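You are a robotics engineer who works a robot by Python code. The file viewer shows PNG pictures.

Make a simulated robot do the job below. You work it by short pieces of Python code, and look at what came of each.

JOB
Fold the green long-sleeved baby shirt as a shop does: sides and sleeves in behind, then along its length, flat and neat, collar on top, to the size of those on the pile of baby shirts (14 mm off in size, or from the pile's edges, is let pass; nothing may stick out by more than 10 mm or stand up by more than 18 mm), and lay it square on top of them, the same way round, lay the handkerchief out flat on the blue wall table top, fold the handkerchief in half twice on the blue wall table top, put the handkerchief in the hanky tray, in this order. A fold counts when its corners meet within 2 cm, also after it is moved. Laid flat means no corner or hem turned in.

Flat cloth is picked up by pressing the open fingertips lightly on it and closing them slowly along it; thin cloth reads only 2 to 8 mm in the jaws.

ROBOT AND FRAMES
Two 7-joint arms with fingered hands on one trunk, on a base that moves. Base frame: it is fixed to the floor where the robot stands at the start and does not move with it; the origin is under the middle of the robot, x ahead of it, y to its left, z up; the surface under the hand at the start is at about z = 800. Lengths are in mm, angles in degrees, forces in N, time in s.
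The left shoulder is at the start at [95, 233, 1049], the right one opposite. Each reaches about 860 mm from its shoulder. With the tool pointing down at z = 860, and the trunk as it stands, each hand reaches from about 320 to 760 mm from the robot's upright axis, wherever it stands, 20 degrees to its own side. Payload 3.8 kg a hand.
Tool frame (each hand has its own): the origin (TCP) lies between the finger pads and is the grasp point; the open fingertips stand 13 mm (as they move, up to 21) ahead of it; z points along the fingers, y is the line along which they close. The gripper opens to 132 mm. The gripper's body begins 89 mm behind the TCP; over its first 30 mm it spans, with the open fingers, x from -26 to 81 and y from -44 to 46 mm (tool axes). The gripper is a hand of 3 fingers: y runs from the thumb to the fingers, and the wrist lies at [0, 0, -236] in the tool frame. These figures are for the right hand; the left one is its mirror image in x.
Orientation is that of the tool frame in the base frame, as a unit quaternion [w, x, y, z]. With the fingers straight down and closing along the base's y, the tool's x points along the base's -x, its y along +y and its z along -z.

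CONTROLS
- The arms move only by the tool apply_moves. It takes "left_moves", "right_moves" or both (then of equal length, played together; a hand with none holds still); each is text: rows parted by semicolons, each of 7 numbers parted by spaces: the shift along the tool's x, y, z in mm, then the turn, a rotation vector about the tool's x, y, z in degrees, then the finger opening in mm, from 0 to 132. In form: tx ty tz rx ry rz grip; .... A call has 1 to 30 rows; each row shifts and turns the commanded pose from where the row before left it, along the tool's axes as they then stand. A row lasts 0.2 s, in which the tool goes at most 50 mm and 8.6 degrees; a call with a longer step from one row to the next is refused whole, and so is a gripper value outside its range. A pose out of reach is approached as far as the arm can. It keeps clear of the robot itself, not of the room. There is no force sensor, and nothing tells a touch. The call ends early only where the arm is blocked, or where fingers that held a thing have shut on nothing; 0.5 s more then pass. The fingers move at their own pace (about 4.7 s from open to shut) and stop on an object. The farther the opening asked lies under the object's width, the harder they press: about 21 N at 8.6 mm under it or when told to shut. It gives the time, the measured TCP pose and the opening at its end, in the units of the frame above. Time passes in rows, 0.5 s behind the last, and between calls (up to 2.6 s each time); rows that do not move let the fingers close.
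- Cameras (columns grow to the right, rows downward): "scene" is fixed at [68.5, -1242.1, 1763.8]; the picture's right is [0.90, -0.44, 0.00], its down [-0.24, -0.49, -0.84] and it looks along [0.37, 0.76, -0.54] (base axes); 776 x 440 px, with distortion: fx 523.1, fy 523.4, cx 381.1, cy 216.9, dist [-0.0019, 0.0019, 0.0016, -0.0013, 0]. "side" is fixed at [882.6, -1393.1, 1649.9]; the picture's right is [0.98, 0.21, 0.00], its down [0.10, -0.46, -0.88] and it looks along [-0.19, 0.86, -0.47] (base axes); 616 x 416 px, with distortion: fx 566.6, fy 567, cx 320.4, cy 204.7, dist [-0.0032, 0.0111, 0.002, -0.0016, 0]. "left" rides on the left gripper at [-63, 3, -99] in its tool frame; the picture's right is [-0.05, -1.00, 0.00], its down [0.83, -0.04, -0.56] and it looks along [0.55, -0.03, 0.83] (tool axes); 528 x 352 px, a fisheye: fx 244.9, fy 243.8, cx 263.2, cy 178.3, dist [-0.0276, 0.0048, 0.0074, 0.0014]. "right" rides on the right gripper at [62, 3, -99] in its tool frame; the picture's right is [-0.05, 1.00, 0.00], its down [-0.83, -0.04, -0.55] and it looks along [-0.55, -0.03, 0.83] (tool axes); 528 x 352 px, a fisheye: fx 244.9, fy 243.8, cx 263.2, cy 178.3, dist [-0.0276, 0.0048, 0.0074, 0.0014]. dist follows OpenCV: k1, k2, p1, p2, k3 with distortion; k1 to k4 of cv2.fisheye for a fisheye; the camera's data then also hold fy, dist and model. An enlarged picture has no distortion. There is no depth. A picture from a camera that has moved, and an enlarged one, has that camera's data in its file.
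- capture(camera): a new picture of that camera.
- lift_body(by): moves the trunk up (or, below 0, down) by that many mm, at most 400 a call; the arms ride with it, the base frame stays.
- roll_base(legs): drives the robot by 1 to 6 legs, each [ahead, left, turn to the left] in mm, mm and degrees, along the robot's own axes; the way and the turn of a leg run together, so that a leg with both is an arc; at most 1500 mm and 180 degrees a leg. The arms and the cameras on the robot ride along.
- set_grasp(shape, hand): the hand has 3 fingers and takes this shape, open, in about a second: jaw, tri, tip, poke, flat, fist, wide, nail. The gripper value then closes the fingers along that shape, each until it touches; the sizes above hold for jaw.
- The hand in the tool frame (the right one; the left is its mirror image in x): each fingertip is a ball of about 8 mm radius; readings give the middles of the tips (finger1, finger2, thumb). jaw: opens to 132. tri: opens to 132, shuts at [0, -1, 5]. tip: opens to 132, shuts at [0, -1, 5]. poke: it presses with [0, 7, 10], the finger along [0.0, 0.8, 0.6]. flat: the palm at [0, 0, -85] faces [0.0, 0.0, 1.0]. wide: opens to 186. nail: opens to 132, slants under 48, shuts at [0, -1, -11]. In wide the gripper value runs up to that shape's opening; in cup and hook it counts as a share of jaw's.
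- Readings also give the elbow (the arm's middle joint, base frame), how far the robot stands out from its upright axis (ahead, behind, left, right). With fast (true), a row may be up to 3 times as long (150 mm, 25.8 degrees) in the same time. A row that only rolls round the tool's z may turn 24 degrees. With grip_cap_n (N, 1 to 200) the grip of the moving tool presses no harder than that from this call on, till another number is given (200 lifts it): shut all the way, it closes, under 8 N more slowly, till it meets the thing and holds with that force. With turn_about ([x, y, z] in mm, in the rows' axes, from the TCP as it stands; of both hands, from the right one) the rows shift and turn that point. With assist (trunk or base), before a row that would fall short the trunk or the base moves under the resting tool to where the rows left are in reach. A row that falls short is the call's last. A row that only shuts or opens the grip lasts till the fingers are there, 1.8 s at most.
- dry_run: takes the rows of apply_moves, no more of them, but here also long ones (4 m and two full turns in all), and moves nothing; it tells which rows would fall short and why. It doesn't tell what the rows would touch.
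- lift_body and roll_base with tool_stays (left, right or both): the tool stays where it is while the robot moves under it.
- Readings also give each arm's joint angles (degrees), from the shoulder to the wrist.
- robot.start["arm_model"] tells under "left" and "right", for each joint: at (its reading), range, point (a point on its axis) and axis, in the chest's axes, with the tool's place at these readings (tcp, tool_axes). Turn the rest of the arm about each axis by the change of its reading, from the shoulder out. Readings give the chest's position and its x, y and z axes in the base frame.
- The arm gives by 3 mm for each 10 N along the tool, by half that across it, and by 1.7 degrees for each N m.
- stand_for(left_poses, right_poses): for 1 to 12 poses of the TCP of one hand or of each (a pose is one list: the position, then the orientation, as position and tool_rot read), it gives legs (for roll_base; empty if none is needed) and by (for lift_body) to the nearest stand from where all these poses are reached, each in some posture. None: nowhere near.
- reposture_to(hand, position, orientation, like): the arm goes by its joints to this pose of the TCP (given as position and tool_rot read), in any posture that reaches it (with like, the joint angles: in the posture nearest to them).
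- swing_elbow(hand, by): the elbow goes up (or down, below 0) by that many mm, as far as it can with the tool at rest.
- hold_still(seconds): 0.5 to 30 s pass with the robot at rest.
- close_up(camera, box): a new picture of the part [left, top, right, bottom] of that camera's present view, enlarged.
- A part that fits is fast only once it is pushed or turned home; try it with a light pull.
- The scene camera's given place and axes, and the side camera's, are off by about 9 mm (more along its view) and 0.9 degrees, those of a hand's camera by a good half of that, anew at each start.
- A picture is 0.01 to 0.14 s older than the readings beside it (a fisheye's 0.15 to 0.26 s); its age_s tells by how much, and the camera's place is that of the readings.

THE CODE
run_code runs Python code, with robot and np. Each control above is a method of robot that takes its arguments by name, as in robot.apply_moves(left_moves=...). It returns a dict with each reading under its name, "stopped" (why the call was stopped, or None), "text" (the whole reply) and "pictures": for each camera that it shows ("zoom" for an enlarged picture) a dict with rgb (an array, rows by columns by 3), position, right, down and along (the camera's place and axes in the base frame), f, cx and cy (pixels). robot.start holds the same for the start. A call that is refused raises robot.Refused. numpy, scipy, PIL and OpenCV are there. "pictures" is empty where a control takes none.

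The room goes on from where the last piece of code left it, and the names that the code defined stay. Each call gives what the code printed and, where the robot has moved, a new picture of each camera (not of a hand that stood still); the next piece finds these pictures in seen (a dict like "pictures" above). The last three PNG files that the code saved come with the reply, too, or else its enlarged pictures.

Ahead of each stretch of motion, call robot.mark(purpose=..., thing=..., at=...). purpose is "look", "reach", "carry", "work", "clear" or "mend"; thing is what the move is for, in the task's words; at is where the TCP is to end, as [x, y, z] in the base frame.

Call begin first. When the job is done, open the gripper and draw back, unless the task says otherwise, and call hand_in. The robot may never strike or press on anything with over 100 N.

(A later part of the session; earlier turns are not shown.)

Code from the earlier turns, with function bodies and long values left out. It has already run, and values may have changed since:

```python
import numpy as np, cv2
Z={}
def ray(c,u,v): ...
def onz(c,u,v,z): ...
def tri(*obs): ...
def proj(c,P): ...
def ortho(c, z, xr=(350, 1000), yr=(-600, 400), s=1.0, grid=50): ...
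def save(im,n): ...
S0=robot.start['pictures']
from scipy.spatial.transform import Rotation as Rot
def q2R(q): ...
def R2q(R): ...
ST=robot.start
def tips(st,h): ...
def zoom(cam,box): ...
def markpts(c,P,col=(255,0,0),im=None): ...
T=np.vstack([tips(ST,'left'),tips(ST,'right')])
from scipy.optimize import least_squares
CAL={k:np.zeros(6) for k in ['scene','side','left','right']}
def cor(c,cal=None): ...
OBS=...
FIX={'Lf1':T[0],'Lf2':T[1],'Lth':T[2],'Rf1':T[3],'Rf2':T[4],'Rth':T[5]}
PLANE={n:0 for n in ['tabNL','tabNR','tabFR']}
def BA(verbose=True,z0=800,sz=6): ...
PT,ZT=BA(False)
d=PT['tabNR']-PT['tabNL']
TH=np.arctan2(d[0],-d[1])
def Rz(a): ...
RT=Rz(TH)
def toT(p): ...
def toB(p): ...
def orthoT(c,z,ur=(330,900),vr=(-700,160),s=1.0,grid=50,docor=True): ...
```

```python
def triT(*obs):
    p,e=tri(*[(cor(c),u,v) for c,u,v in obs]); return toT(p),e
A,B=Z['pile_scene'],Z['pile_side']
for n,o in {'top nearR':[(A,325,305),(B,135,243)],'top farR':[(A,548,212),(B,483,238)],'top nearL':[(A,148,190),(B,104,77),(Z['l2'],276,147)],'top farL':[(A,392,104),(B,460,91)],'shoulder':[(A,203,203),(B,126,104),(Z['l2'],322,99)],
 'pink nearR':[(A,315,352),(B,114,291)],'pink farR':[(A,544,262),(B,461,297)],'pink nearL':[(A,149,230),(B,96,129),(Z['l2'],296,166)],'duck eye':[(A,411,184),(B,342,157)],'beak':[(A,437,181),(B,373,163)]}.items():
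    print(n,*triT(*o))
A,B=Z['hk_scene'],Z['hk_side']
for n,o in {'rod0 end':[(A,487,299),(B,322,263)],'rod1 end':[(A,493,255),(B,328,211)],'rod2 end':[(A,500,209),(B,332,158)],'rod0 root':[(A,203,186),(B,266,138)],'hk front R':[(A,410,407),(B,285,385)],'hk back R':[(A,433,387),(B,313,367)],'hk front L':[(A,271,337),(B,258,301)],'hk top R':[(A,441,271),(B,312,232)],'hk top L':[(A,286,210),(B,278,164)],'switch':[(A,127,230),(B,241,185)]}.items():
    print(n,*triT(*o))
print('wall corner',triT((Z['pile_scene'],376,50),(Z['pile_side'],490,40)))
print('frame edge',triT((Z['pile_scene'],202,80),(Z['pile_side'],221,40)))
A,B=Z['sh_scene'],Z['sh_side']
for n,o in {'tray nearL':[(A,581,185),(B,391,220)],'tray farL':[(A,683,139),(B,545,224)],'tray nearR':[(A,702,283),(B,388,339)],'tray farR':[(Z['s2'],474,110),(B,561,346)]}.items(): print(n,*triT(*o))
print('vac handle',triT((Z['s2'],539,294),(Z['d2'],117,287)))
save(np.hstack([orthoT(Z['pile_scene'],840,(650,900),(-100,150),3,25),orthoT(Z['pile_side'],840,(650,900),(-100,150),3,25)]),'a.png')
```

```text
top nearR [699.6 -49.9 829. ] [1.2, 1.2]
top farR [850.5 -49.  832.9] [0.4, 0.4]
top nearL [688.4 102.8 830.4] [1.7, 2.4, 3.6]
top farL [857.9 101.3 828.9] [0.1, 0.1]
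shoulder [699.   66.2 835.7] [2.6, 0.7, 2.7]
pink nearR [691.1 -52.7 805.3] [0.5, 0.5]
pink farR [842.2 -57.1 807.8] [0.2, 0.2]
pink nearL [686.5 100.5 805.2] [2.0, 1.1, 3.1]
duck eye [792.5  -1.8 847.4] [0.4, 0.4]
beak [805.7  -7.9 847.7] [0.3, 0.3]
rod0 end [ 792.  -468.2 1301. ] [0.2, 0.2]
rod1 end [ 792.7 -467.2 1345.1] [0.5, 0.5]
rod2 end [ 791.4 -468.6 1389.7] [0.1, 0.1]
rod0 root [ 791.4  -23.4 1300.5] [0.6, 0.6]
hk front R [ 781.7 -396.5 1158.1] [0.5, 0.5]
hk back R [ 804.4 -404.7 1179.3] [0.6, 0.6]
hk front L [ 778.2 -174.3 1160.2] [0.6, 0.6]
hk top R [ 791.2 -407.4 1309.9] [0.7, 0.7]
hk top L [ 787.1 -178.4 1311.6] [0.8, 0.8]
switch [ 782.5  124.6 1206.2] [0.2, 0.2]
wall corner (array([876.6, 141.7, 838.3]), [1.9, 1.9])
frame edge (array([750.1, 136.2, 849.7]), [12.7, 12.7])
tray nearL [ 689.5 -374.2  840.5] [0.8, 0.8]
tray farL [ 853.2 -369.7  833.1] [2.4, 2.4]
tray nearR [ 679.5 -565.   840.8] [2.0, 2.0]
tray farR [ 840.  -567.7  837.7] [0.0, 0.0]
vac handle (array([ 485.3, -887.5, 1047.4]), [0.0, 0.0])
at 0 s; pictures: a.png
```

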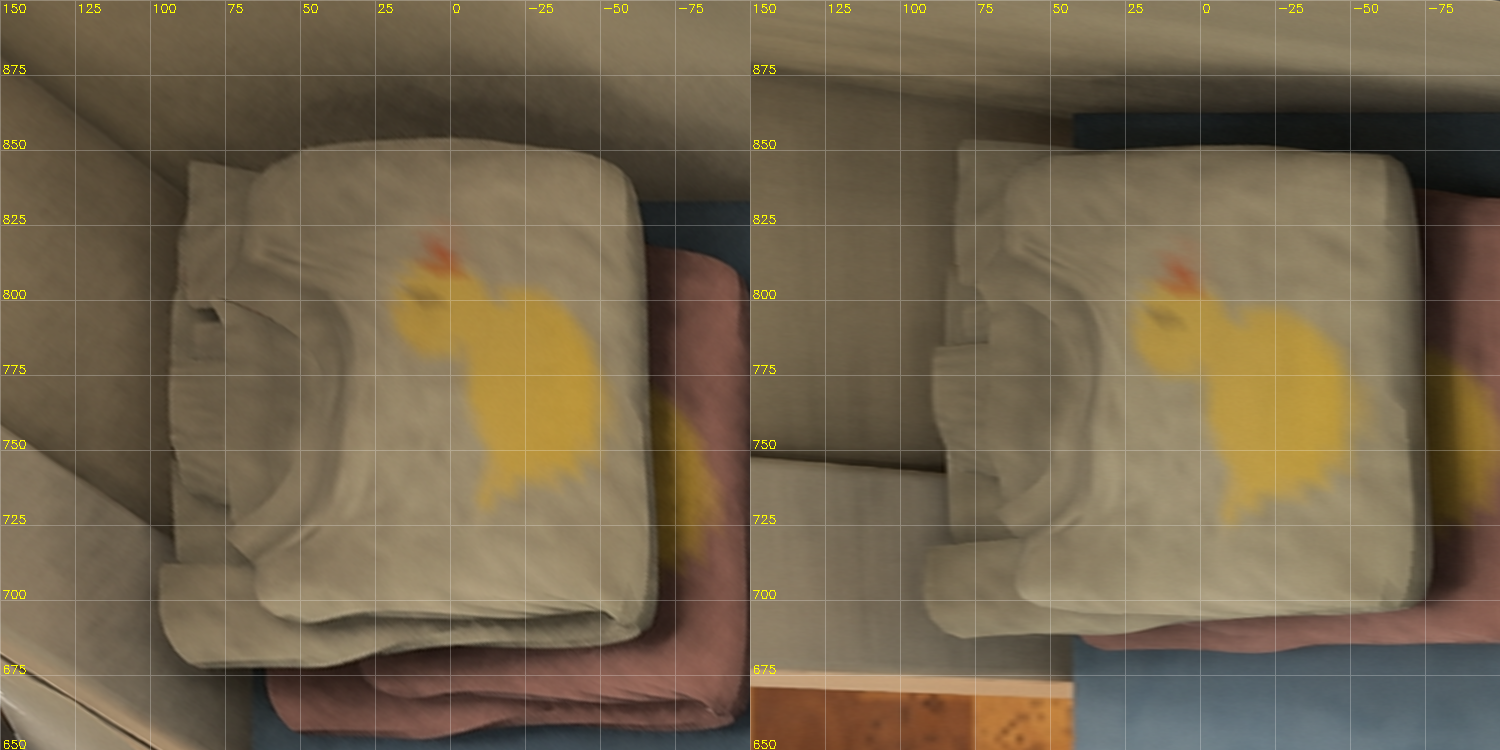

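```python
from scipy.interpolate import PchipInterpolator, CubicSpline
RD=np.array([[-1.,0,0],[0,1,0],[0,0,-1]])
def Rv(v): return Rot.from_rotvec(np.radians(v)).as_matrix()
def ori(yaw,lean=(0,0)):
    # table axes. yaw: turn of tool y from +v (deg, ccw). lean: wrist leans toward (+u,+v) by these degrees
    return RT@Rv([-lean[1],lean[0],0])@Rz(np.radians(yaw))@RD
CMD={h:[np.array(ST[h+'_position'],float),q2R(ST[h+'_tool_rot']),132.0] for h in('left','right')}
LAST=ST
def rows_of(h,poses,start=None):
    p,R,_=CMD[h] if start is None else start; out=[]
    for q,Q,g in poses:
        t=R.T@(q-p); w=np.degrees(Rot.from_matrix(R.T@Q).as_rotvec())
        out.append(np.r_[t,w,g]); p,R=q,Q
    return np.array(out)
def txt(rows): return '; '.join(' '.join('%.3f'%x for x in r) for r in rows)
def path(h,wps,n,ease=True,g=None,start=None):
    # wps: list of (posT, R); smooth curve from the commanded pose through them in n rows
    p0,R0,g0=CMD[h] if start is None else start
    P=np.array([p0]+[toB(w[0]) for w in wps]); Rs=[R0]+[w[1] for w in wps]
    ang=[np.degrees(Rot.from_matrix(Rs[i].T@Rs[i+1]).magnitude()) for i in range(len(wps))]
    d=np.hypot(np.linalg.norm(np.diff(P,axis=0),axis=1),4*np.array(ang))+1e-6
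    s=np.r_[0,np.cumsum(d)]/d.sum()
    f=PchipInterpolator(s,P) if len(P)>2 else (lambda t:P[0]+(P[1]-P[0])*t)
    t=np.arange(1,n+1)/n
    if ease:
        v=np.minimum(1,np.minimum(np.arange(n)+1,n-np.arange(n))/max(1,min(4,n/3))); t=np.cumsum(v)/v.sum()
    out=[]
    for k,tt in enumerate(t):
        i=min(np.searchsorted(s,tt,side='right')-1,len(wps)-1); a=(tt-s[i])/(s[i+1]-s[i])
        R=Rs[i]@Rot.from_rotvec(a*Rot.from_matrix(Rs[i].T@Rs[i+1]).as_rotvec()).as_matrix()
        gg=g0 if g is None else (g if np.isscalar(g) else g[k])
        out.append((np.array(f(tt)),R,float(gg)))
    return out
TIPLOG=[]
def report(r,hs=('left','right')):
    for h in hs:
        p=np.array(r[h+'_position']); R=q2R(r[h+'_tool_rot'])
        print(h,'T',toT(p),'err',toT(p-CMD[h][0]),'rot err %.1f'%np.degrees(Rot.from_matrix(R.T@CMD[h][1]).magnitude()),'w',r[h+'_gripper_width'],'tips',np.array(r[h+'_fingertips']).tolist(),'tipz',tips(r,h)[:,2],'q',r[h+'_joint angles'])
        TIPLOG.append((h,r[h+'_gripper_width'],np.array(r[h+'_fingertips'])))
def go(left=None,right=None,**kw):
    global LAST
    n=max(len(x) for x in(left,right) if x is not None)
    S={h:list(x)+[x[-1]]*(n-len(x)) for h,x in(('left',left),('right',right)) if x is not None}
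    for a in range(0,n,30):
        args={h+'_moves':txt(rows_of(h,x[a:a+30])) for h,x in S.items()}
        r=robot.apply_moves(**args,**kw); LAST=r
        for h,x in S.items(): CMD[h]=list(x[a:a+30][-1])
        if r['stopped']:
            print('STOPPED',r['stopped']); print(r['text']); break
    print('t',r['time']); report(r,list(S)); return r
def dry(left=None,right=None):
    args={}
    for h,x in(('left',left),('right',right)):
        if x is not None: args[h+'_moves']=txt(rows_of(h,x))
    r=robot.dry_run(**args); print(r['text']); return r
def PZ(u,v,z,R,g=36): return (toB([u,v,z]),R,g)
def pic(cam):
    c=robot.capture(camera=cam)['pictures'][cam]; c['cam']=cam
    if cam in('left','right'): c['toolR']=q2R(LAST[cam+'_tool_rot'])
    return c
def zoom(cam,box):
    z=robot.close_up(camera=cam,box=[int(b) for b in box])['pictures']['zoom']; z['cam']=cam
    if cam in('left','right'): z['toolR']=q2R(LAST[cam+'_tool_rot'])
    return z
def zoomT(cam,ur,vr,zr=(800,850)):
    c=cor(pic(cam)); P=toB([[u,v,z] for u in ur for v in vr for z in zr]); uv=proj(c,P); H,W=c['rgb'].shape[:2]
    return zoom(cam,[max(0,uv[:,0].min()),max(0,uv[:,1].min()),min(W,uv[:,0].max()),min(H,uv[:,1].max())])
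VC=-242
_=dry(right=[PZ(482,-548,850,ori(-42)),PZ(482,-548,815,ori(-42)),PZ(482,-480,960,ori(-30)),PZ(482,-323,1030,ori(0)),PZ(482,-170,960,ori(15)),PZ(482,-100,850,ori(20)),PZ(440,-200,900,ori(-40)),PZ(405,-277,825,ori(-83))])
print(ST['left_tool_rot'],R2q(ori(-10.6)))
```

```text
right hand would fall short: row 4, 5, 6, 7, 8 (row 4: joint 2 at its end (1 is at the shoulder); short by 19.0 mm and 3.0 degrees; another posture of the arm reaches the last pose; with assist the robot looks for a place from which the rows are in reach)
right fingertips at the last pose, as now bent (base frame): [[516.0, -164.0, 820.0], [523.0, -187.0, 820.0], [377.0, -220.0, 821.0]]
[0.0, -0.001, 1.0, -0.001] [0.0, -8.01044139962854e-05, 0.9999999967916415, 0.0]
at 0 s; pictures: scene, side
```

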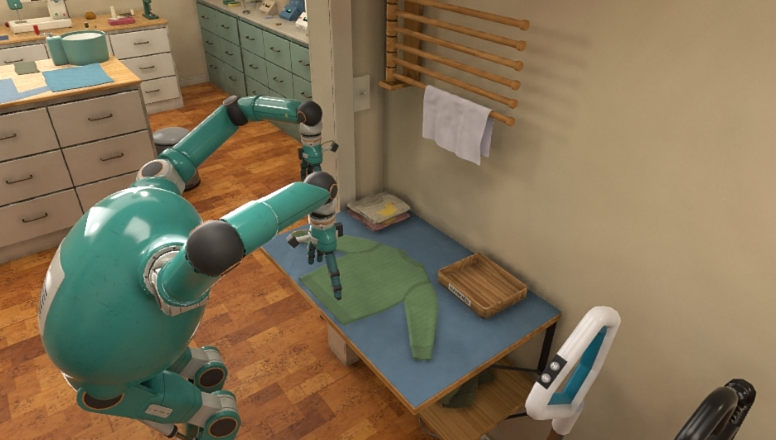

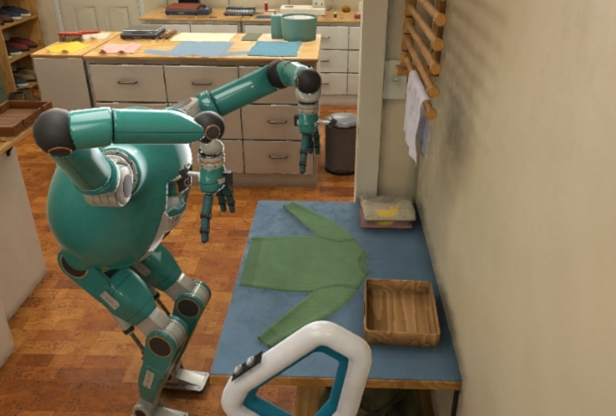

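```python
for ln in [(-20,0),(-30,0),(-15,-15)]:
    print(ln)
    _=dry(right=[PZ(482,-548,850,ori(-42)),PZ(482,-548,815,ori(-42)),PZ(482,-480,960,ori(-30,np.array(ln)*.7)),PZ(482,-323,1030,ori(0,ln)),PZ(482,-170,960,ori(15,np.array(ln)*.7)),PZ(482,-100,850,ori(20)),PZ(440,-200,900,ori(-40)),PZ(405,-277,825,ori(-83))])
print('left, camera ahead')
_=dry(left=[PZ(482,64,850,ori(42)),PZ(482,64,815,ori(42)),PZ(482,0,960,ori(30,(-15,0))),PZ(482,-161,1030,ori(0,(-20,0))),PZ(482,-314,960,ori(-15,(-15,0))),PZ(482,-384,850,ori(-20)),PZ(440,-284,900,ori(40)),PZ(405,-207,825,ori(83))])
print('left, mirrored')
_=dry(left=[PZ(482,64,900,ori(-70)),PZ(482,64,850,ori(222)),PZ(482,64,815,ori(222)),PZ(482,0,960,ori(210,(-15,0))),PZ(482,-161,1030,ori(180,(-20,0))),PZ(482,-314,960,ori(165,(-15,0))),PZ(482,-384,850,ori(160)),PZ(440,-284,900,ori(220)),PZ(405,-207,825,ori(263))])
```

```text
(-20, 0)
right hand would fall short: row 5, 6, 7, 8 (row 5: joint 2 at its end (1 is at the shoulder); short by 69.0 mm and 7.0 degrees; another posture of the arm reaches the last pose; with assist the robot looks for a place from which the rows are in reach)
right fingertips at the last pose, as now bent (base frame): [[516.0, -164.0, 820.0], [523.0, -187.0, 820.0], [377.0, -220.0, 821.0]]
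(-30, 0)
right hand would fall short: row 5, 6, 7, 8 (row 5: joint 2 at its end (1 is at the shoulder); short by 43.0 mm and 5.0 degrees; another posture of the arm reaches the last pose; with assist the robot looks for a place from which the rows are in reach)
right fingertips at the last pose, as now bent (base frame): [[516.0, -164.0, 820.0], [523.0, -187.0, 820.0], [377.0, -220.0, 821.0]]
(-15, -15)
right hand would fall short: row 5, 6, 7, 8 (row 5: joint 2 at its end (1 is at the shoulder); short by 38.0 mm and 4.0 degrees; another posture of the arm reaches the last pose; with assist the robot looks for a place from which the rows are in reach)
right fingertips at the last pose, as now bent (base frame): [[516.0, -164.0, 820.0], [523.0, -187.0, 820.0], [377.0, -220.0, 821.0]]
left, camera ahead
left hand would fall short: row 6, 7 (row 6: the arm is stretched; short by 109.0 mm and 14.0 degrees; another posture of the arm reaches the last pose; with assist the robot looks for a place from which the rows are in reach)
left fingertips at the last pose, as now bent (base frame): [[362.0, -122.0, 820.0], [363.0, -146.0, 820.0], [511.0, -124.0, 821.0]]
left, mirrored
left hand would fall short: row 5, 6, 7, 8 (row 5: joint 7 at its end (1 is at the shoulder); short by 12.0 mm and 2.0 degrees; another posture of the arm reaches the last pose; with assist the robot looks for a place from which the rows are in reach)
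left fingertips at the last pose, as now bent (base frame): [[511.0, -136.0, 820.0], [509.0, -112.0, 820.0], [361.0, -134.0, 821.0]]
at 0 s; pictures: scene, side
```

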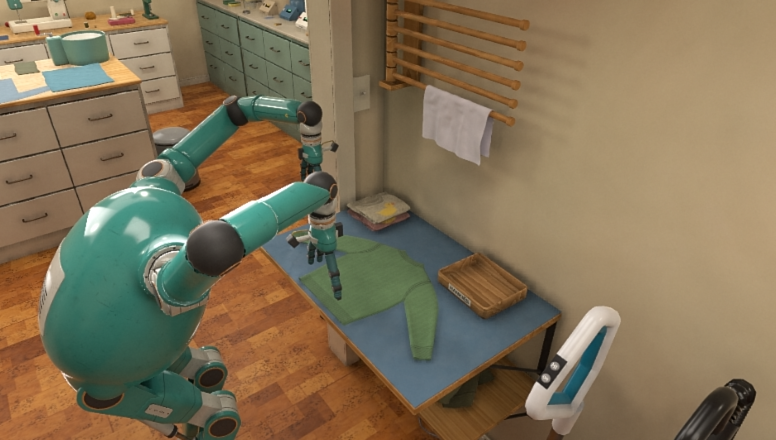

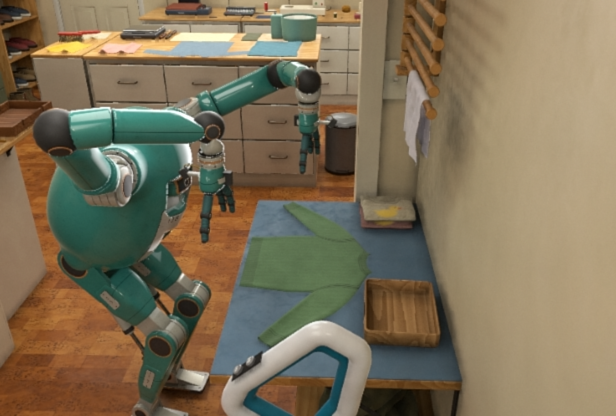

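```python
AM=ST['arm_model']
def fk(h,q,full=False):
    m=AM[h]; R=np.eye(3); t=np.zeros(3); pts=[]; axs=[]
    for i in range(7):
        a=np.array(m['axis'][i]); a=a/np.linalg.norm(a); p=np.array(m['point'][i])
        pts.append(R@p+t); axs.append(R@a)
        Ri=cv2.Rodrigues(a*np.radians(q[i]-m['at'][i]))[0]
        t=R@(p-Ri@p)+t; R=R@Ri
    tcp=R@np.array(m['tcp'])+t; Rt=R@np.array(m['tool_axes']).T
    return (tcp,Rt,np.array(pts),np.array(axs)) if full else (tcp,Rt)
def chest(st): return np.array(st['chest position']),np.array(st['chest axes']).T
c0,C0=chest(ST)
for h in('left','right'):
    p,R=fk(h,AM[h]['at']); print(c0+C0@p, np.round(C0@R,2).tolist())
def ik(h,p,R,q0,ch,it=60,cent=0.3):
    c,C=ch; p=C.T@(p-c); R=C.T@R; q=np.array(q0,float); rg=np.array(AM[h]['range']); mid=rg.mean(1); half=(rg[:,1]-rg[:,0])/2
    for k in range(it):
        t,Rt,pts,axs=fk(h,q,True)
        e=np.r_[p-t,300*cv2.Rodrigues(R@Rt.T)[0].ravel()]
        J=np.vstack([np.cross(axs,t-pts).T,300*axs.T])*np.pi/180
        Jp=J.T@np.linalg.inv(J@J.T+0.02*np.eye(6))
        g=-((q-mid)/half)**7*20*cent*(k<it-8)
        dq=Jp@e+(np.eye(7)-Jp@J)@g
        dq*=min(1,15/(np.abs(dq).max()+1e-9)); q=np.clip(q+dq,rg[:,0],rg[:,1])
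    t,Rt,pts,axs=fk(h,q,True)
    err=np.linalg.norm(np.r_[p-t,300*cv2.Rodrigues(R@Rt.T)[0].ravel()])
    return q,err,np.minimum(q-rg[:,0],rg[:,1]-q).min(),c+C@pts[3]
def follow(h,poses,q0,ch,pr=True):
    q=q0; worst=1e9
    for p,R,_ in poses:
        q,e,m,el=ik(h,p,R,q,ch)
        if pr: print(toT(p),np.round(q).tolist(),'err %.1f margin %.0f'%(e,m),'elbow',toT(el))
        worst=min(worst,m-e)
    return worst,q
def chest_at(u,v,dz,bow,cx=48.6,head=None):
    Rh=RT if head is None else Rz(np.radians(head))
    return toB([u,v,0])+Rh@np.array([cx,0,1037.4+dz]),Rh@Rv([0,bow,0])
RP=[PZ(482,-548,850,ori(-42)),PZ(482,-548,815,ori(-42)),PZ(482,-480,960,ori(-30,(-15,0))),PZ(482,-323,1030,ori(0,(-20,0))),PZ(482,-170,960,ori(15,(-15,0))),PZ(482,-100,850,ori(20)),PZ(440,-200,900,ori(-40)),PZ(405,-277,825,ori(-83)),PZ(670,-310,815,ori(0))]
for dz,bow,cx in[(0,30,48),(140,30,48),(140,10,10)]:
    print(dz,bow); follow('right',RP,ST['right_joint angles'],chest_at(30,-242,dz,bow,cx))
allR=[list(p)+R2q(R) for p,R,_ in RP]
print(robot.stand_for(right_poses=allR))
```

```text
[513.5 121.8 988.8] [[-1.0, -0.0, 0.0], [-0.0, 1.0, -0.0], [-0.0, -0.0, -1.0]]
[ 389.1 -295.6  988.7] [[-1.0, 0.0, 0.0], [0.0, 1.0, 0.01], [-0.0, 0.01, -1.0]]
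0 30
[ 482. -548.  850.] [-2.0, 142.0, 20.0, 112.0, -53.0, 57.0, 166.0] err 0.0 margin 5 elbow [ 255.5 -674.2 1235.4]
[ 482. -548.  815.] [-9.0, 143.0, 22.0, 112.0, -56.0, 51.0, 168.0] err 0.0 margin 4 elbow [ 271.4 -671.8 1224. ]
[ 482. -480.  960.] [17.0, 143.0, 25.0, 121.0, -56.0, 60.0, 170.0] err 0.0 margin 2 elbow [ 204.  -668.8 1270.7]
[ 482. -323. 1030.] [-14.0, 147.0, 79.0, 108.0, -66.0, 81.0, 166.0] err 51.0 margin 0 elbow [ 282.7 -638.4 1241.5]
[ 482. -170.  960.] [-26.0, 147.0, 87.0, 103.0, -72.0, 78.0, 167.0] err 248.0 margin 0 elbow [ 309.6 -642.5 1209.4]
[ 482. -100.  850.] [-41.0, 147.0, 87.0, 97.0, -71.0, 73.0, 163.0] err 361.4 margin 0 elbow [ 332.7 -651.  1164.4]
[ 440. -200.  900.] [2.0, 147.0, 43.0, 111.0, -28.0, 44.0, 172.0] err 235.7 margin 0 elbow [ 249.8 -643.6 1263.6]
[ 405. -277.  825.] [12.0, 147.0, 19.0, 129.0, 14.0, 23.0, 172.0] err 281.2 margin 0 elbow [ 223.6 -652.1 1273.3]
[ 670. -310.  815.] [-52.0, 147.0, 82.0, 66.0, -71.0, 78.0, 140.0] err 289.3 margin 0 elbow [ 343.3 -660.9 1122. ]
140 30
[ 482. -548.  850.] [-30.0, 147.0, 26.0, 109.0, -65.0, 37.0, 172.0] err 6.9 margin 0 elbow [ 319.5 -661.  1315.7]
[ 482. -548.  815.] [-37.0, 147.0, 29.0, 106.0, -68.0, 33.0, 172.0] err 16.8 margin 0 elbow [ 328.5 -665.  1293. ]
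[ 482. -480.  960.] [-1.0, 147.0, 18.0, 128.0, -78.0, 32.0, 172.0] err 68.2 margin 0 elbow [ 260.2 -652.8 1389.7]
[ 482. -323. 1030.] [-34.0, 147.0, 81.0, 121.0, -88.0, 72.0, 172.0] err 48.9 margin 0 elbow [ 324.4 -647.3 1323.6]
[ 482. -170.  960.] [-46.0, 147.0, 88.0, 112.0, -94.0, 77.0, 172.0] err 270.5 margin 0 elbow [ 338.5 -654.9 1286.3]
[ 482. -100.  850.] [-57.0, 147.0, 86.0, 102.0, -91.0, 71.0, 172.0] err 416.4 margin 0 elbow [ 344.9 -664.7 1246.2]
[ 440. -200.  900.] [-42.0, 147.0, 74.0, 112.0, -82.0, 64.0, 172.0] err 265.8 margin 0 elbow [ 336.2 -654.4 1292.5]
[ 405. -277.  825.] [-66.0, 147.0, 87.0, 115.0, -98.0, 75.0, 172.0] err 438.4 margin 0 elbow [ 344.4 -672.8 1216.3]
[ 670. -310.  815.] [-65.0, 147.0, 80.0, 68.0, -80.0, 66.0, 144.0] err 344.4 margin 0 elbow [ 344.3 -672.6 1217.8]
140 10
[ 482. -548.  850.] [-66.0, 147.0, 48.0, 97.0, -68.0, 46.0, 171.0] err 33.1 margin 0 elbow [ 276.2 -683.  1288.2]
[ 482. -548.  815.] [-66.0, 147.0, 45.0, 95.0, -67.0, 40.0, 171.0] err 73.0 margin 0 elbow [ 275.8 -683.9 1287.3]
[ 482. -480.  960.] [-40.0, 147.0, 40.0, 118.0, -79.0, 41.0, 172.0] err 47.6 margin 0 elbow [ 241.9 -662.7 1367.6]
[ 482. -323. 1030.] [-55.0, 147.0, 80.0, 115.0, -87.0, 67.0, 172.0] err 105.7 margin 0 elbow [ 265.3 -663.8 1337.4]
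[ 482. -170.  960.] [-62.0, 147.0, 84.0, 110.0, -92.0, 69.0, 172.0] err 320.6 margin 0 elbow [ 273.7 -669.7 1316. ]
[ 482. -100.  850.] [-66.0, 147.0, 78.0, 101.0, -85.0, 58.0, 170.0] err 462.0 margin 0 elbow [ 277.7 -674.5 1300.7]
[ 440. -200.  900.] [-53.0, 147.0, 63.0, 111.0, -77.0, 51.0, 172.0] err 289.6 margin 0 elbow [ 263.6 -665.7 1337.6]
[ 405. -277.  825.] [-66.0, 147.0, 70.0, 114.0, -91.0, 62.0, 172.0] err 436.9 margin 0 elbow [ 277.9 -676.4 1297. ]
[ 670. -310.  815.] [-66.0, 147.0, 61.0, 68.0, -59.0, 50.0, 136.0] err 422.8 margin 0 elbow [ 277.6 -678.9 1293.1]
{'stopped': None, 'text': 'legs: [[150.0, 0.0, 0.0]]\nby: -100.0', 'legs': [[150.0, 0.0, 0.0]], 'by': -100.0, 'pictures': {}}
at 0 s; pictures: scene, side
```

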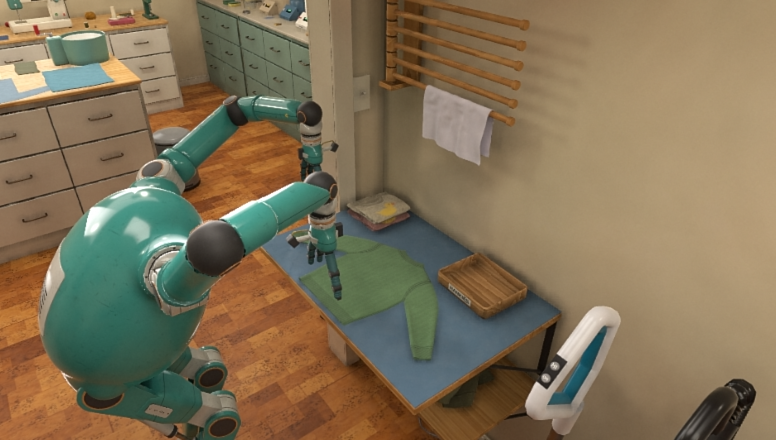

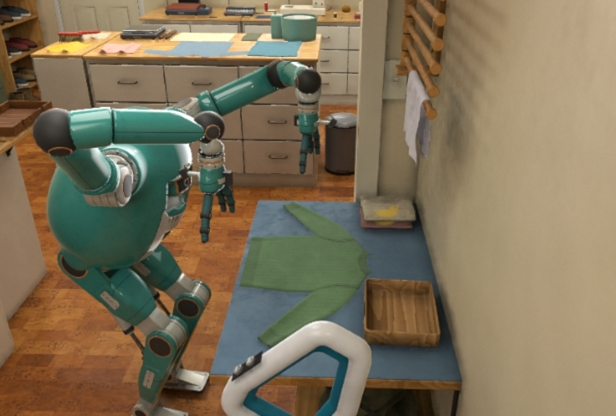

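```python
rng=np.random.default_rng(0)
def sols(h,p,R,ch,n=25):
    rg=np.array(AM[h]['range']); out=[]
    for _ in range(n):
        q,e,m,el=ik(h,p,R,rng.uniform(rg[:,0],rg[:,1]),ch,it=70,cent=1)
        if e<1 and all(np.abs(q-o[0]).max()>25 for o in out): out.append((q,m,el))
    return out
def sleeveR(y0):
    return [PZ(482,-548,850,ori(y0-42)),PZ(482,-548,815,ori(y0-42)),PZ(482,-480,960,ori(y0-30,(-15,0))),PZ(482,-323,1030,ori(y0,(-20,0))),PZ(482,-170,960,ori(y0+15,(-15,0))),PZ(482,-100,850,ori(y0+20)),PZ(440,-200,900,ori(y0-40)),PZ(405,-277,825,ori(y0-83)),PZ(670,-310,815,ori(y0))]
for dz,bow,cx in[(0,30,48),(140,30,48),(140,10,10)]:
  ch=chest_at(30,-242,dz,bow,cx)
  for y0 in(0,180):
    P=sleeveR(y0)
    for q,m,el in sols('right',P[0][0],P[0][1],ch,14):
        w,_=follow('right',P,q,ch,False); print(dz,bow,y0,np.round(q).tolist(),toT(el),'worst %.0f'%w)
```

```text
0 30 0 [141.0, -14.0, 112.0, 119.0, -98.0, -87.0, -122.0] [ 370.8 -270.6 1098.9] worst -260
0 30 0 [-2.0, 142.0, 20.0, 112.0, -53.0, 57.0, 166.0] [ 255.5 -675.  1234.8] worst -361
0 30 180 [139.0, -15.0, 110.0, 119.0, 83.0, 89.0, -122.0] [ 372.2 -269.8 1087.2] worst -260
0 30 180 [117.0, 94.0, -84.0, 119.0, -78.0, 83.0, 2.0] [ 269.5 -756.  1118.2] worst 17
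0 30 180 [-5.0, 139.0, 25.0, 112.0, 124.0, -59.0, 169.0] [ 255.2 -686.4 1223.8] worst -362
0 30 180 [141.0, -15.0, 112.0, 119.0, -98.0, -87.0, 58.0] [ 371.1 -270.4 1096.6] worst -260
0 30 180 [-23.0, 130.0, 50.0, 111.0, -68.0, 71.0, -5.0] [ 256.1 -723.8 1173.1] worst -363
140 30 0 [78.0, 84.0, -60.0, 116.0, 82.0, -77.0, 5.0] [ 282.8 -759.8 1156.4] worst 10
140 30 0 [99.0, 87.0, -87.0, 117.0, 86.0, -67.0, 6.0] [ 296.1 -750.9 1203.5] worst 10
140 30 0 [127.0, -17.0, 122.0, 116.0, 100.0, 77.0, 57.0] [ 379.5 -276.9 1160.2] worst -347
140 30 180 [123.0, -19.0, 116.0, 116.0, 103.0, 82.0, -122.0] [ 373.5 -273.7 1135.7] worst -347
140 30 180 [100.0, 87.0, -88.0, 117.0, -94.0, 67.0, 6.0] [ 296.8 -750.3 1205.7] worst 10
140 30 180 [76.0, 84.0, -57.0, 116.0, -98.0, 78.0, 4.0] [ 281.6 -760.2 1151.6] worst 10
140 30 180 [127.0, -17.0, 122.0, 116.0, -79.0, -77.0, 57.0] [ 378.9 -276.4 1157.4] worst -347
140 10 0 [109.0, -19.0, 126.0, 106.0, 98.0, 74.0, 64.0] [ 348.8 -293.6 1170.2] worst -371
140 10 0 [66.0, 74.0, -67.0, 107.0, 83.0, -77.0, 0.0] [ 267.4 -744.2 1156.7] worst 2
140 10 180 [108.0, -19.0, 124.0, 106.0, -81.0, -76.0, 64.0] [ 347.5 -292.6 1164.5] worst -371
140 10 180 [109.0, -19.0, 126.0, 106.0, 98.0, 75.0, -116.0] [ 348.5 -293.4 1168.9] worst -371
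140 10 180 [40.0, 54.0, -24.0, 105.0, 63.0, -105.0, 172.0] [ 241.4 -713.8 1022.6] worst -150
140 10 180 [74.0, 75.0, -77.0, 107.0, -95.0, 72.0, 1.0] [ 273.7 -741.  1180.1] worst 2
at 0 s; pictures: none, as the robot has not moved
```

```python
a=zoom('side',[30,130,300,416]); b=zoom('scene',[100,230,460,440]); Z['leg_side']=a; Z['leg_scene']=b
print(ST['stands out'])
```

```text
[600.0, 280.0, 440.0, 540.0]
at 0 s; pictures: 028_zoom.png, 029_zoom.png
```

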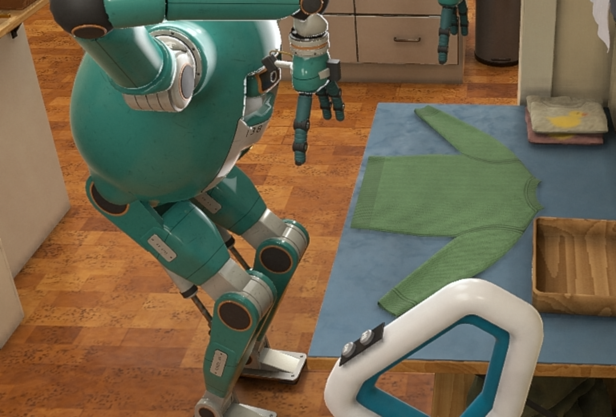

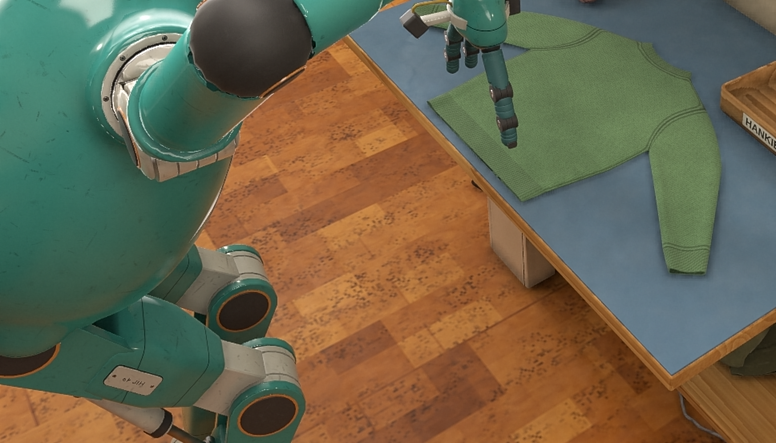

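```python
A,B=Z['leg_scene'],Z['leg_side']
print('kneeR',tri((cor(A),269,415),(cor(B),234,317)),'kneeL',tri((cor(A),244,311),(cor(B),275,260)))
print('toe',onz(cor(B),307,357,10), 'box foot',toT(onz(cor(A),530,288,0)))
for z in (800,850,900,950,1000):
    pass
for px in [(280,50),(276,100),(258,135),(235,170)]:
    o,d=ray(cor(B),*px); print('chest front',o+d*(0-o[1])/d[1])
def mirror(P):
    M=RT@np.diag([1,-1,1])@RT.T; out=[]
    for p,R,g in P:
        t=toT(p); t[1]=2*VC-t[1]; out.append((toB(t),M@R@np.diag([-1,1,1]),g))
    return out
P=sleeveR(180); PL=mirror(P)
for ub,vb,dz in[(0,-242,0),(40,-242,0),(80,-242,0),(40,-242,60),(80,-242,60),(40,-180,0)]:
    ch=chest_at(ub,vb,dz,30)
    print(ub,vb,dz,follow('right',P,[117,94,-84,119,-78,83,2],ch,False)[0],follow('left',PL,ST['left_joint angles'],ch,False)[0])
ch=chest_at(40,-242,0,30)
follow('right',P,[117,94,-84,119,-78,83,2],ch);follow('left',PL,ST['left_joint angles'],ch)
```

```text
kneeR (array([  92.2, -148.8,  415.6]), [1.6, 1.6]) kneeL (array([ 96.7,  54.2, 415.7]), [0.9, 0.9])
toe [100.5 154.2  10. ] box foot [681.9 129.5   0. ]
chest front [194.1   0.  993. ]
chest front [173.3   0.  879.3]
chest front [122.8   0.  790.4]
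chest front [ 57.3   0.  694.3]
0 -242 0 21.347598826240425 21.371265688003376
40 -242 0 14.455860492977473 14.423575993518313
80 -242 0 7.061874952327928 7.021268941444633
40 -242 60 9.950489097479265 9.914397470286854
80 -242 60 2.1308320198693442 2.0838298941395195
40 -180 0 10.992725124289205 15.408294527054448
[ 482. -548.  850.] [116.0, 96.0, -82.0, 121.0, -79.0, 83.0, 3.0] err 0.0 margin 23 elbow [ 273.  -759.7 1117.8]
[ 482. -548.  815.] [111.0, 95.0, -83.0, 122.0, -83.0, 79.0, 4.0] err 0.0 margin 22 elbow [ 278.2 -759.9 1106.5]
[ 482. -480.  960.] [128.0, 92.0, -71.0, 130.0, -78.0, 90.0, 7.0] err 0.0 margin 14 elbow [ 286.  -743.8 1147. ]
[ 482. -323. 1030.] [145.0, 64.0, -74.0, 119.0, -75.0, 95.0, -2.0] err 0.0 margin 20 elbow [ 377.6 -618.  1209.2]
[ 482. -170.  960.] [143.0, 36.0, -80.0, 101.0, -80.0, 89.0, -8.0] err 0.0 margin 26 elbow [ 426.8 -469.  1189.8]
[ 482. -100.  850.] [134.0, 20.0, -85.0, 80.0, -76.0, 83.0, -22.0] err 0.0 margin 32 elbow [ 441.8 -394.9 1115.3]
[ 440. -200.  900.] [137.0, 40.0, -83.0, 106.0, -71.0, 83.0, 45.0] err 0.0 margin 32 elbow [ 437.8 -498.1 1161.4]
[ 405. -277.  825.] [130.0, 51.0, -88.0, 126.0, -81.0, 76.0, 95.0] err 0.0 margin 18 elbow [ 435.3 -567.2 1127.4]
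[ 670. -310.  815.] [123.0, 39.0, -88.0, 63.0, -78.0, 83.0, -41.0] err 0.0 margin 32 elbow [ 455.1 -516.  1080. ]
[482.  64. 850.] [118.0, 96.0, -85.0, 121.0, -78.0, 82.0, 3.0] err 0.0 margin 23 elbow [ 272.9  274.9 1120.9]
[482.  64. 815.] [112.0, 95.0, -85.0, 122.0, -82.0, 78.0, 4.0] err 0.0 margin 22 elbow [ 278.4  275.4 1108.6]
[482.  -4. 960.] [129.0, 92.0, -72.0, 130.0, -78.0, 90.0, 7.0] err 0.0 margin 14 elbow [ 285.6  259.7 1147.9]
[ 482. -161. 1030.] [145.0, 64.0, -74.0, 119.0, -75.0, 95.0, -2.0] err 0.0 margin 20 elbow [ 377.5  134.  1209.3]
[ 482. -314.  960.] [143.0, 36.0, -80.0, 101.0, -80.0, 89.0, -8.0] err 0.0 margin 26 elbow [ 426.8  -15.  1189.8]
[ 482. -384.  850.] [134.0, 20.0, -85.0, 80.0, -76.0, 83.0, -22.0] err 0.0 margin 32 elbow [ 441.8  -89.1 1115.3]
[ 440. -284.  900.] [137.0, 40.0, -83.0, 106.0, -71.0, 83.0, 45.0] err 0.0 margin 32 elbow [ 437.8   14.  1161.4]
[ 405. -207.  825.] [130.0, 51.0, -88.0, 126.0, -81.0, 76.0, 95.0] err 0.0 margin 18 elbow [ 435.4   83.1 1127.4]
[ 670. -174.  815.] [123.0, 39.0, -88.0, 63.0, -78.0, 83.0, -41.0] err 0.0 margin 32 elbow [ 455.1   32.  1080. ]
at 0 s; pictures: none, as the robot has not moved
```

```python
tgt=toB([20,-242,0]); d=Rz(-np.radians(5.3))@(tgt-np.array([1.1,0.7,0])); print(d)
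robot.mark(purpose='reach',thing='green baby shirt, left cuff',at=[float(x) for x in toB([482,64,815])])
r=robot.roll_base(legs=[[float(d[0]),float(d[1]),10.5]],tool_stays='left'); LAST=r
print(r['text'])
def sync(r,hs=('left','right')):
    for h in hs: CMD[h]=[np.array(r[h+'_position'],float),q2R(r[h+'_tool_rot']),CMD[h][2]]
sync(r); report(r)
```

```text
[  41.1 -239.7    0. ]
time: 5.5
left_position: [513.4, 121.8, 988.7]
left_tool_rot: [0.0, 0.001, 1.0, -0.002]
left_gripper_width: 132.0
left_shape: jaw
left_fingertips: [[-12.5, 73.7, 5.6], [11.6, 73.6, 4.9], [-0.5, -75.8, 4.4]]
left_joint angles: [131.2, 81.7, -77.1, 98.3, -69.7, 101.8, -52.5]
left_elbow: [268.1, 277.1, 1152.9]
right_position: [497.9, -454.4, 989.1]
right_tool_rot: [0.002, -0.088, 0.996, 0.005]
right_gripper_width: 132.0
right_shape: jaw
right_fingertips: [[12.1, 74.8, 5.0], [-11.7, 74.0, 5.3], [0.6, -74.6, 3.6]]
right_joint angles: [30.5, 135.5, 14.9, 117.1, -45.6, 80.6, 128.5]
right_elbow: [284.9, -666.0, 1249.7]
trunk travel left (down, up): [-338.0, 143.0]
robot x, y, heading: [66.7, -234.3, 10.6]
stands out: [600.0, 280.0, 540.0, 540.0]
chest position: [109.9, -225.1, 1037.7]
chest axes: [[0.8521, 0.156, -0.4997], [-0.1802, 0.9836, -0.0002], [0.4915, 0.0902, 0.8662]]
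left T [527.   25.2 988.7] err [0. 0. 0.] rot err 0.0 w 132.0 tips [[-12.5, 73.7, 5.6], [11.6, 73.6, 4.9], [-0.5, -75.8, 4.4]] tipz [982.8 983.5 984.6] q [131.2, 81.7, -77.1, 98.3, -69.7, 101.8, -52.5]
right T [ 405.7 -538.3  989.1] err [0. 0. 0.] rot err 0.0 w 132.0 tips [[12.1, 74.8, 5.0], [-11.7, 74.0, 5.3], [0.6, -74.6, 3.6]] tipz [984.8 984.6 984.8] q [30.5, 135.5, 14.9, 117.1, -45.6, 80.6, 128.5]
at 6 s; pictures: scene, right, side
```

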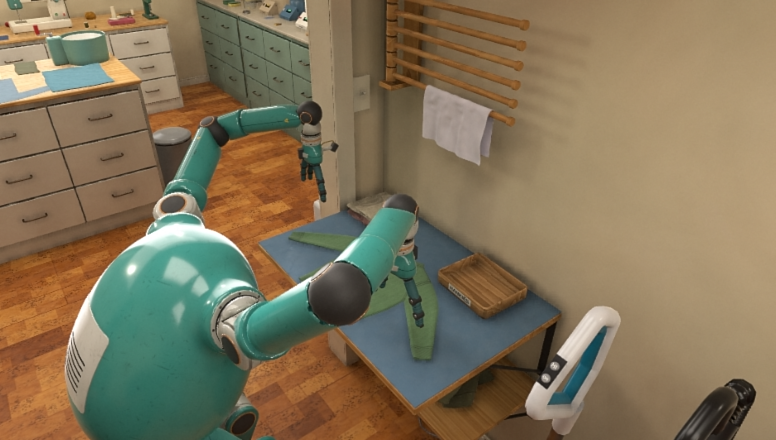

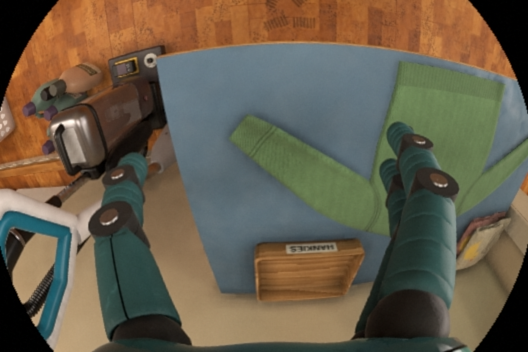

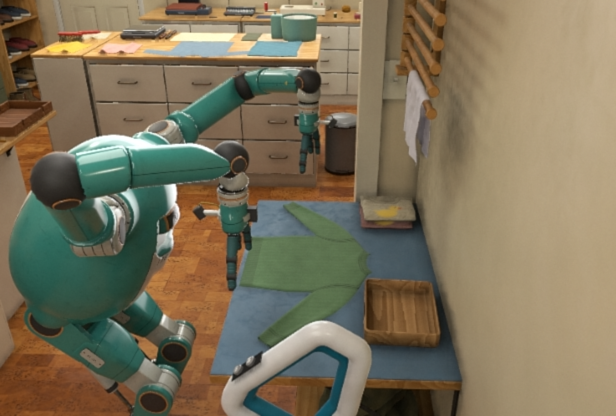

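```python
Z['r3']=zoom('right',[140,30,420,310]); Z['r3f']=pic('right')
ch=chest(LAST)
p,R=toB([478,-552,905]),ori(180-42)
q1,e,m,el=ik('right',p,R,[116,96,-82,121,-79,83,3],ch); print(q1,e,m,toT(el))
q0=np.array(LAST['right_joint angles'])
for a in np.linspace(0,1,9):
    t,Rt,pts,_=fk('right',q0+(q1-q0)*a,True); print(toT(ch[0]+ch[1]@t),'elbow',toT(ch[0]+ch[1]@pts[3]),'wrist',toT(ch[0]+ch[1]@pts[5]))
```

```text
[122.6  94.2 -80.7 114.6 -73.5  90.3  -0.4] 3.836930773104541e-13 24.65265846374446 [ 256.4 -752.5 1131.2]
[ 406.1 -538.2  989. ] elbow [ 157.5 -706.7 1250.6] wrist [ 404.6 -540.1 1225.3]
[ 411.1 -572.8  988.7] elbow [ 139.6 -731.8 1228.1] wrist [ 399.6 -584.1 1224.5]
[ 415.6 -596.   979.2] elbow [ 132.5 -752.8 1201.1] wrist [ 399.1 -617.8 1214. ]
[ 421.9 -607.   963.5] elbow [ 136.5 -768.7 1173.4] wrist [ 404.7 -638.5 1197.2]
[ 430.8 -606.4  945.4] elbow [ 150.6 -778.4 1148.7] wrist [ 416.7 -644.9 1178.2]
[ 441.7 -596.7  928.3] elbow [ 172.9 -781.4 1130.1] wrist [ 432.9 -637.  1161. ]
[ 453.7 -581.5  914.8] elbow [ 200.2 -777.8 1120.1] wrist [ 450.6 -616.6 1148.5]
[ 465.8 -565.2  906.6] elbow [ 229.3 -767.9 1120.3] wrist [ 466.5 -586.9 1142. ]
[ 478.1 -552.   905. ] elbow [ 256.4 -752.5 1131.2] wrist [ 478.1 -552.  1141.4]
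at 6 s; pictures: 032_zoom.png
```

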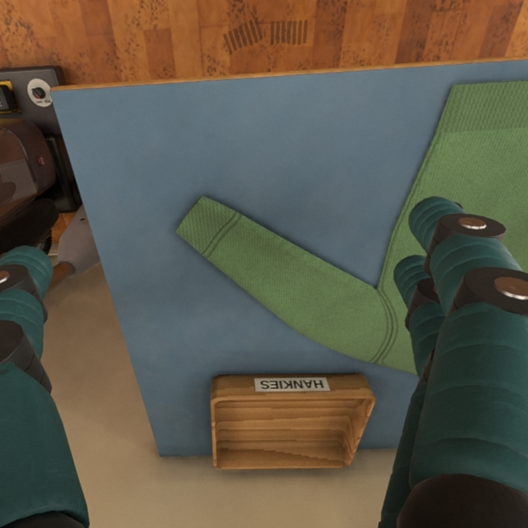

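```python
robot.mark(purpose='reach',thing='green baby shirt, right cuff',at=[float(x) for x in toB([478,-552,815])])
r=robot.reposture_to(hand='right',position=[float(x) for x in p],orientation=R2q(R),like=[float(x) for x in q1]); LAST=r
CMD['right']=[p,R,132.0]; print(r['stopped'],r['time']); report(r)
Z['r4']=zoom('right',[120,20,420,320])
```

```text
None 9.0
left T [527.2  24.9 988.8] err [ 0.1 -0.3  0.1] rot err 0.0 w 132.0 tips [[-12.5, 73.7, 5.6], [11.6, 73.6, 4.9], [-0.5, -75.8, 4.4]] tipz [982.9 983.6 984.7] q [131.1, 81.7, -77.2, 98.3, -69.7, 101.7, -52.5]
right T [ 478.1 -551.6  904.9] err [ 0.1  0.4 -0.1] rot err 0.2 w 132.0 tips [[12.1, 74.8, 5.0], [-11.7, 74.0, 5.3], [0.6, -74.6, 3.6]] tipz [899.7 899.4 901.5] q [118.1, 94.0, -75.3, 114.8, -74.2, 91.4, 0.0]
at 9 s; pictures: scene, right, side, 035_zoom.png
```

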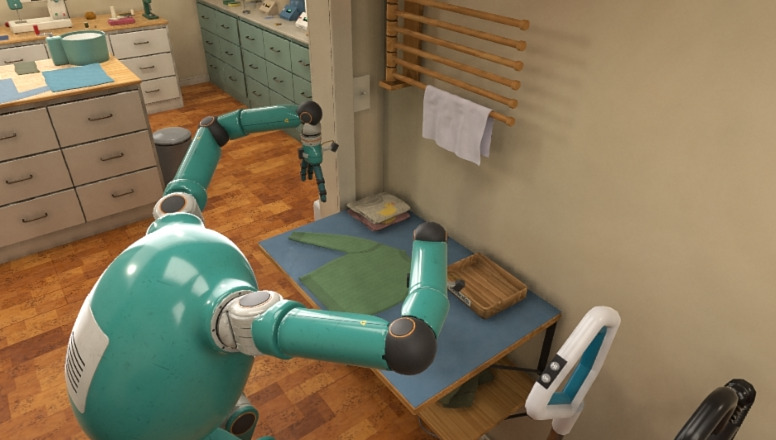

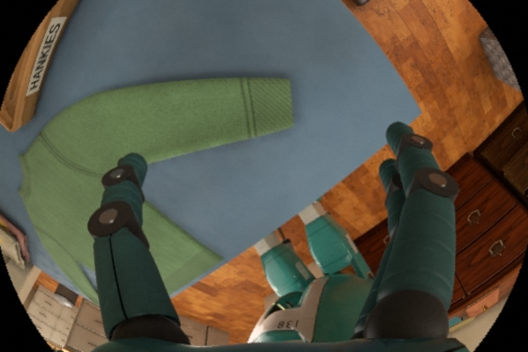

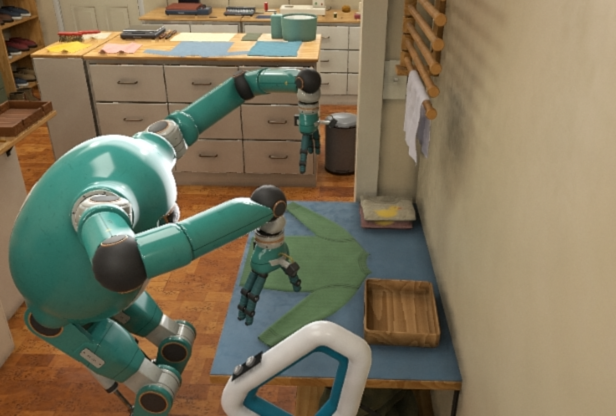

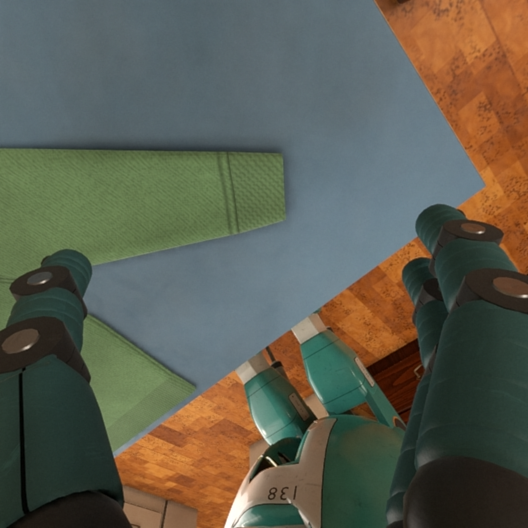

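```python
for n,(u,v) in {'tabNR':(52,91),'tabFR':(161,457),'hemR':(453,85),'pitR':(379,288),'cuffR1':(203,196),'cuffR2':(176,232)}.items(): OBS[n].append((Z['r3'],u,v))
for n,(u,v) in {'tabNR':(485,185),'cuffR1':(286,219),'cuffR2':(283,153),'hemR':(196,386)}.items(): OBS[n].append((Z['r4'],u,v))
Tr=tips(LAST,'right')
Z['h4']=zoom('side',[215,255,320,335])
print(proj(cor(Z['r4']),Tr),proj(Z['r4'],Tr))
PT,ZT=BA()
for n in PT: print(n,toT(PT[n]))
save(markpts(cor(Z['r4']),Tr),'a.png'); save(markpts(cor(Z['h4']),Tr),'b.png')
```

```text
[[445.1 220.8]
 [424.8 273.5]
 [ 69.5 263.4]] [[444.8 232.9]
 [424.7 285.3]
 [ 62.9 277.9]]
scene [7.51, 19.51, 2.32, 0.31, -0.53, -0.09]
side [-6.21, 2.11, 3.27, 0.21, -0.47, 0.07]
left [-0.16, 3.1, -3.4, -0.31, -0.45, 0.57]
right [-4.1, -0.93, -4.09, 0.07, -0.17, -0.35]
tabNL [331.4 181.6 801. ] [0.4, 0.2, 0.2, 0.4, 0.5]
tabNR [ 475.9 -587.   800.7] [0.6, 0.6, 0.6, 0.8, 6.4]
tabFR [ 981.7 -490.4  801.1] [0.4, 0.4, 0.6, 0.6]
hemL [388.3 -53.8 806.8] [0.8, 1.3, 1.8]
hemR [ 432.3 -288.4  805. ] [2.1, 0.5, 2.1, 0.5, 1.4, 0.7, 4.1]
pitR [ 616.6 -271.4  803.7] [1.0, 0.2, 0.9, 0.9, 1.6]
pitL [564.3   1.8 803.5] [0.3, 0.3, 0.2]
neckL [733.4 -60.7 802.5] [0.5, 0.6, 0.3]
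neckR [ 750.1 -149.5  802.8] [0.6, 1.0, 0.2]
cuffR1 [ 539.  -464.2  805.4] [0.9, 1.4, 0.3, 0.9, 0.7]
cuffR2 [ 576.9 -485.6  805.2] [0.1, 1.8, 1.0, 1.6]
cuffL1 [422.1 156.1 805.5] [0.9, 0.7]
cuffL2 [446.1 185.5 804.6] [0.5, 0.4]
Rf1 [ 377.8 -221.1  983. ] [0.1, 0.4]
Rf2 [ 400.5 -221.5  983.3] [0.3, 0.1]
Rth [ 389.  -369.4  982.8] [0.4, 0.6]
Lf1 [525.3 195.7 983.7] [0.2]
Lf2 [502.3 195.4 983.5] [0.1]
Lth [514.4  46.1 984.6] [0.0]
table z 801.067878378455
tabNL [359.1 117.5 801. ]
tabNR [ 359.7 -664.6  800.7]
tabFR [ 874.6 -662.8  801.1]
hemL [ 371.7 -124.4  806.8]
hemR [ 371.8 -363.1  805. ]
pitR [ 556.1 -380.3  803.7]
pitL [ 555.  -102.2  803.5]
neckL [ 709.6 -194.7  802.5]
neckR [ 709.7 -285.1  802.8]
cuffR1 [ 444.3 -555.5  805.4]
cuffR2 [ 477.6 -583.5  805.2]
cuffL1 [443.6  75.7 805.5]
cuffL2 [472.6 100.2 804.6]
Rf1 [ 330.7 -286.8  983. ]
Rf2 [ 352.9 -291.4  983.3]
Rth [ 314.4 -434.7  982.8]
Lf1 [552.4  95.6 983.7]
Lf2 [529.7  99.6 983.5]
Lth [514.1 -49.4 984.6]
at 9 s; pictures: a.png, b.png
```

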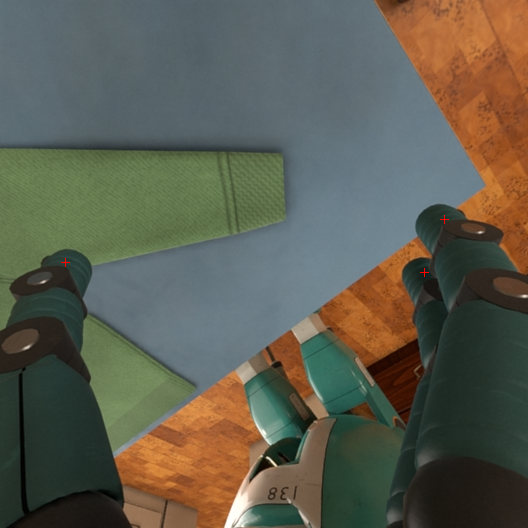

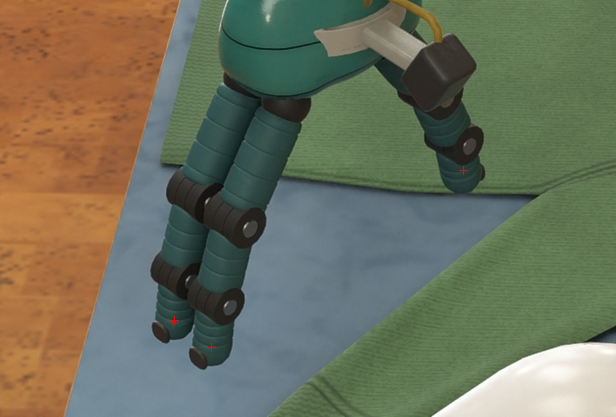

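```python
aR=np.array([0.66,0.75,0]); aR/=np.linalg.norm(aR)
endR=np.array([461,-569.5,0]); cR=endR+aR*(7+26.5)
print(cR)
robot.mark(purpose='reach',thing='green baby shirt, right cuff',at=[float(x) for x in toB([cR[0],cR[1],822])])
r=go(right=path('right',[([cR[0],cR[1],834],ori(180-41.5))],16,g=36))
Z['r5']=zoom('right',[180,70,350,240]); Z['h5']=zoomT('side',(430,540),(-600,-500),(800,900))
```

```text
[ 483.1 -544.4    0. ]
t 12.4
right T [ 483.1 -544.7  833.9] err [-0.  -0.3 -0.1] rot err 0.1 w 34.8 tips [[12.5, 26.1, 5.1], [-12.0, 26.2, 4.8], [0.2, -27.8, 4.4]] tipz [828.8 829.1 829.5] q [110.1, 91.3, -77.9, 116.4, -81.0, 82.8, 1.4]
at 12 s; pictures: scene, right, side, 039_zoom.png, 041_zoom.png
```

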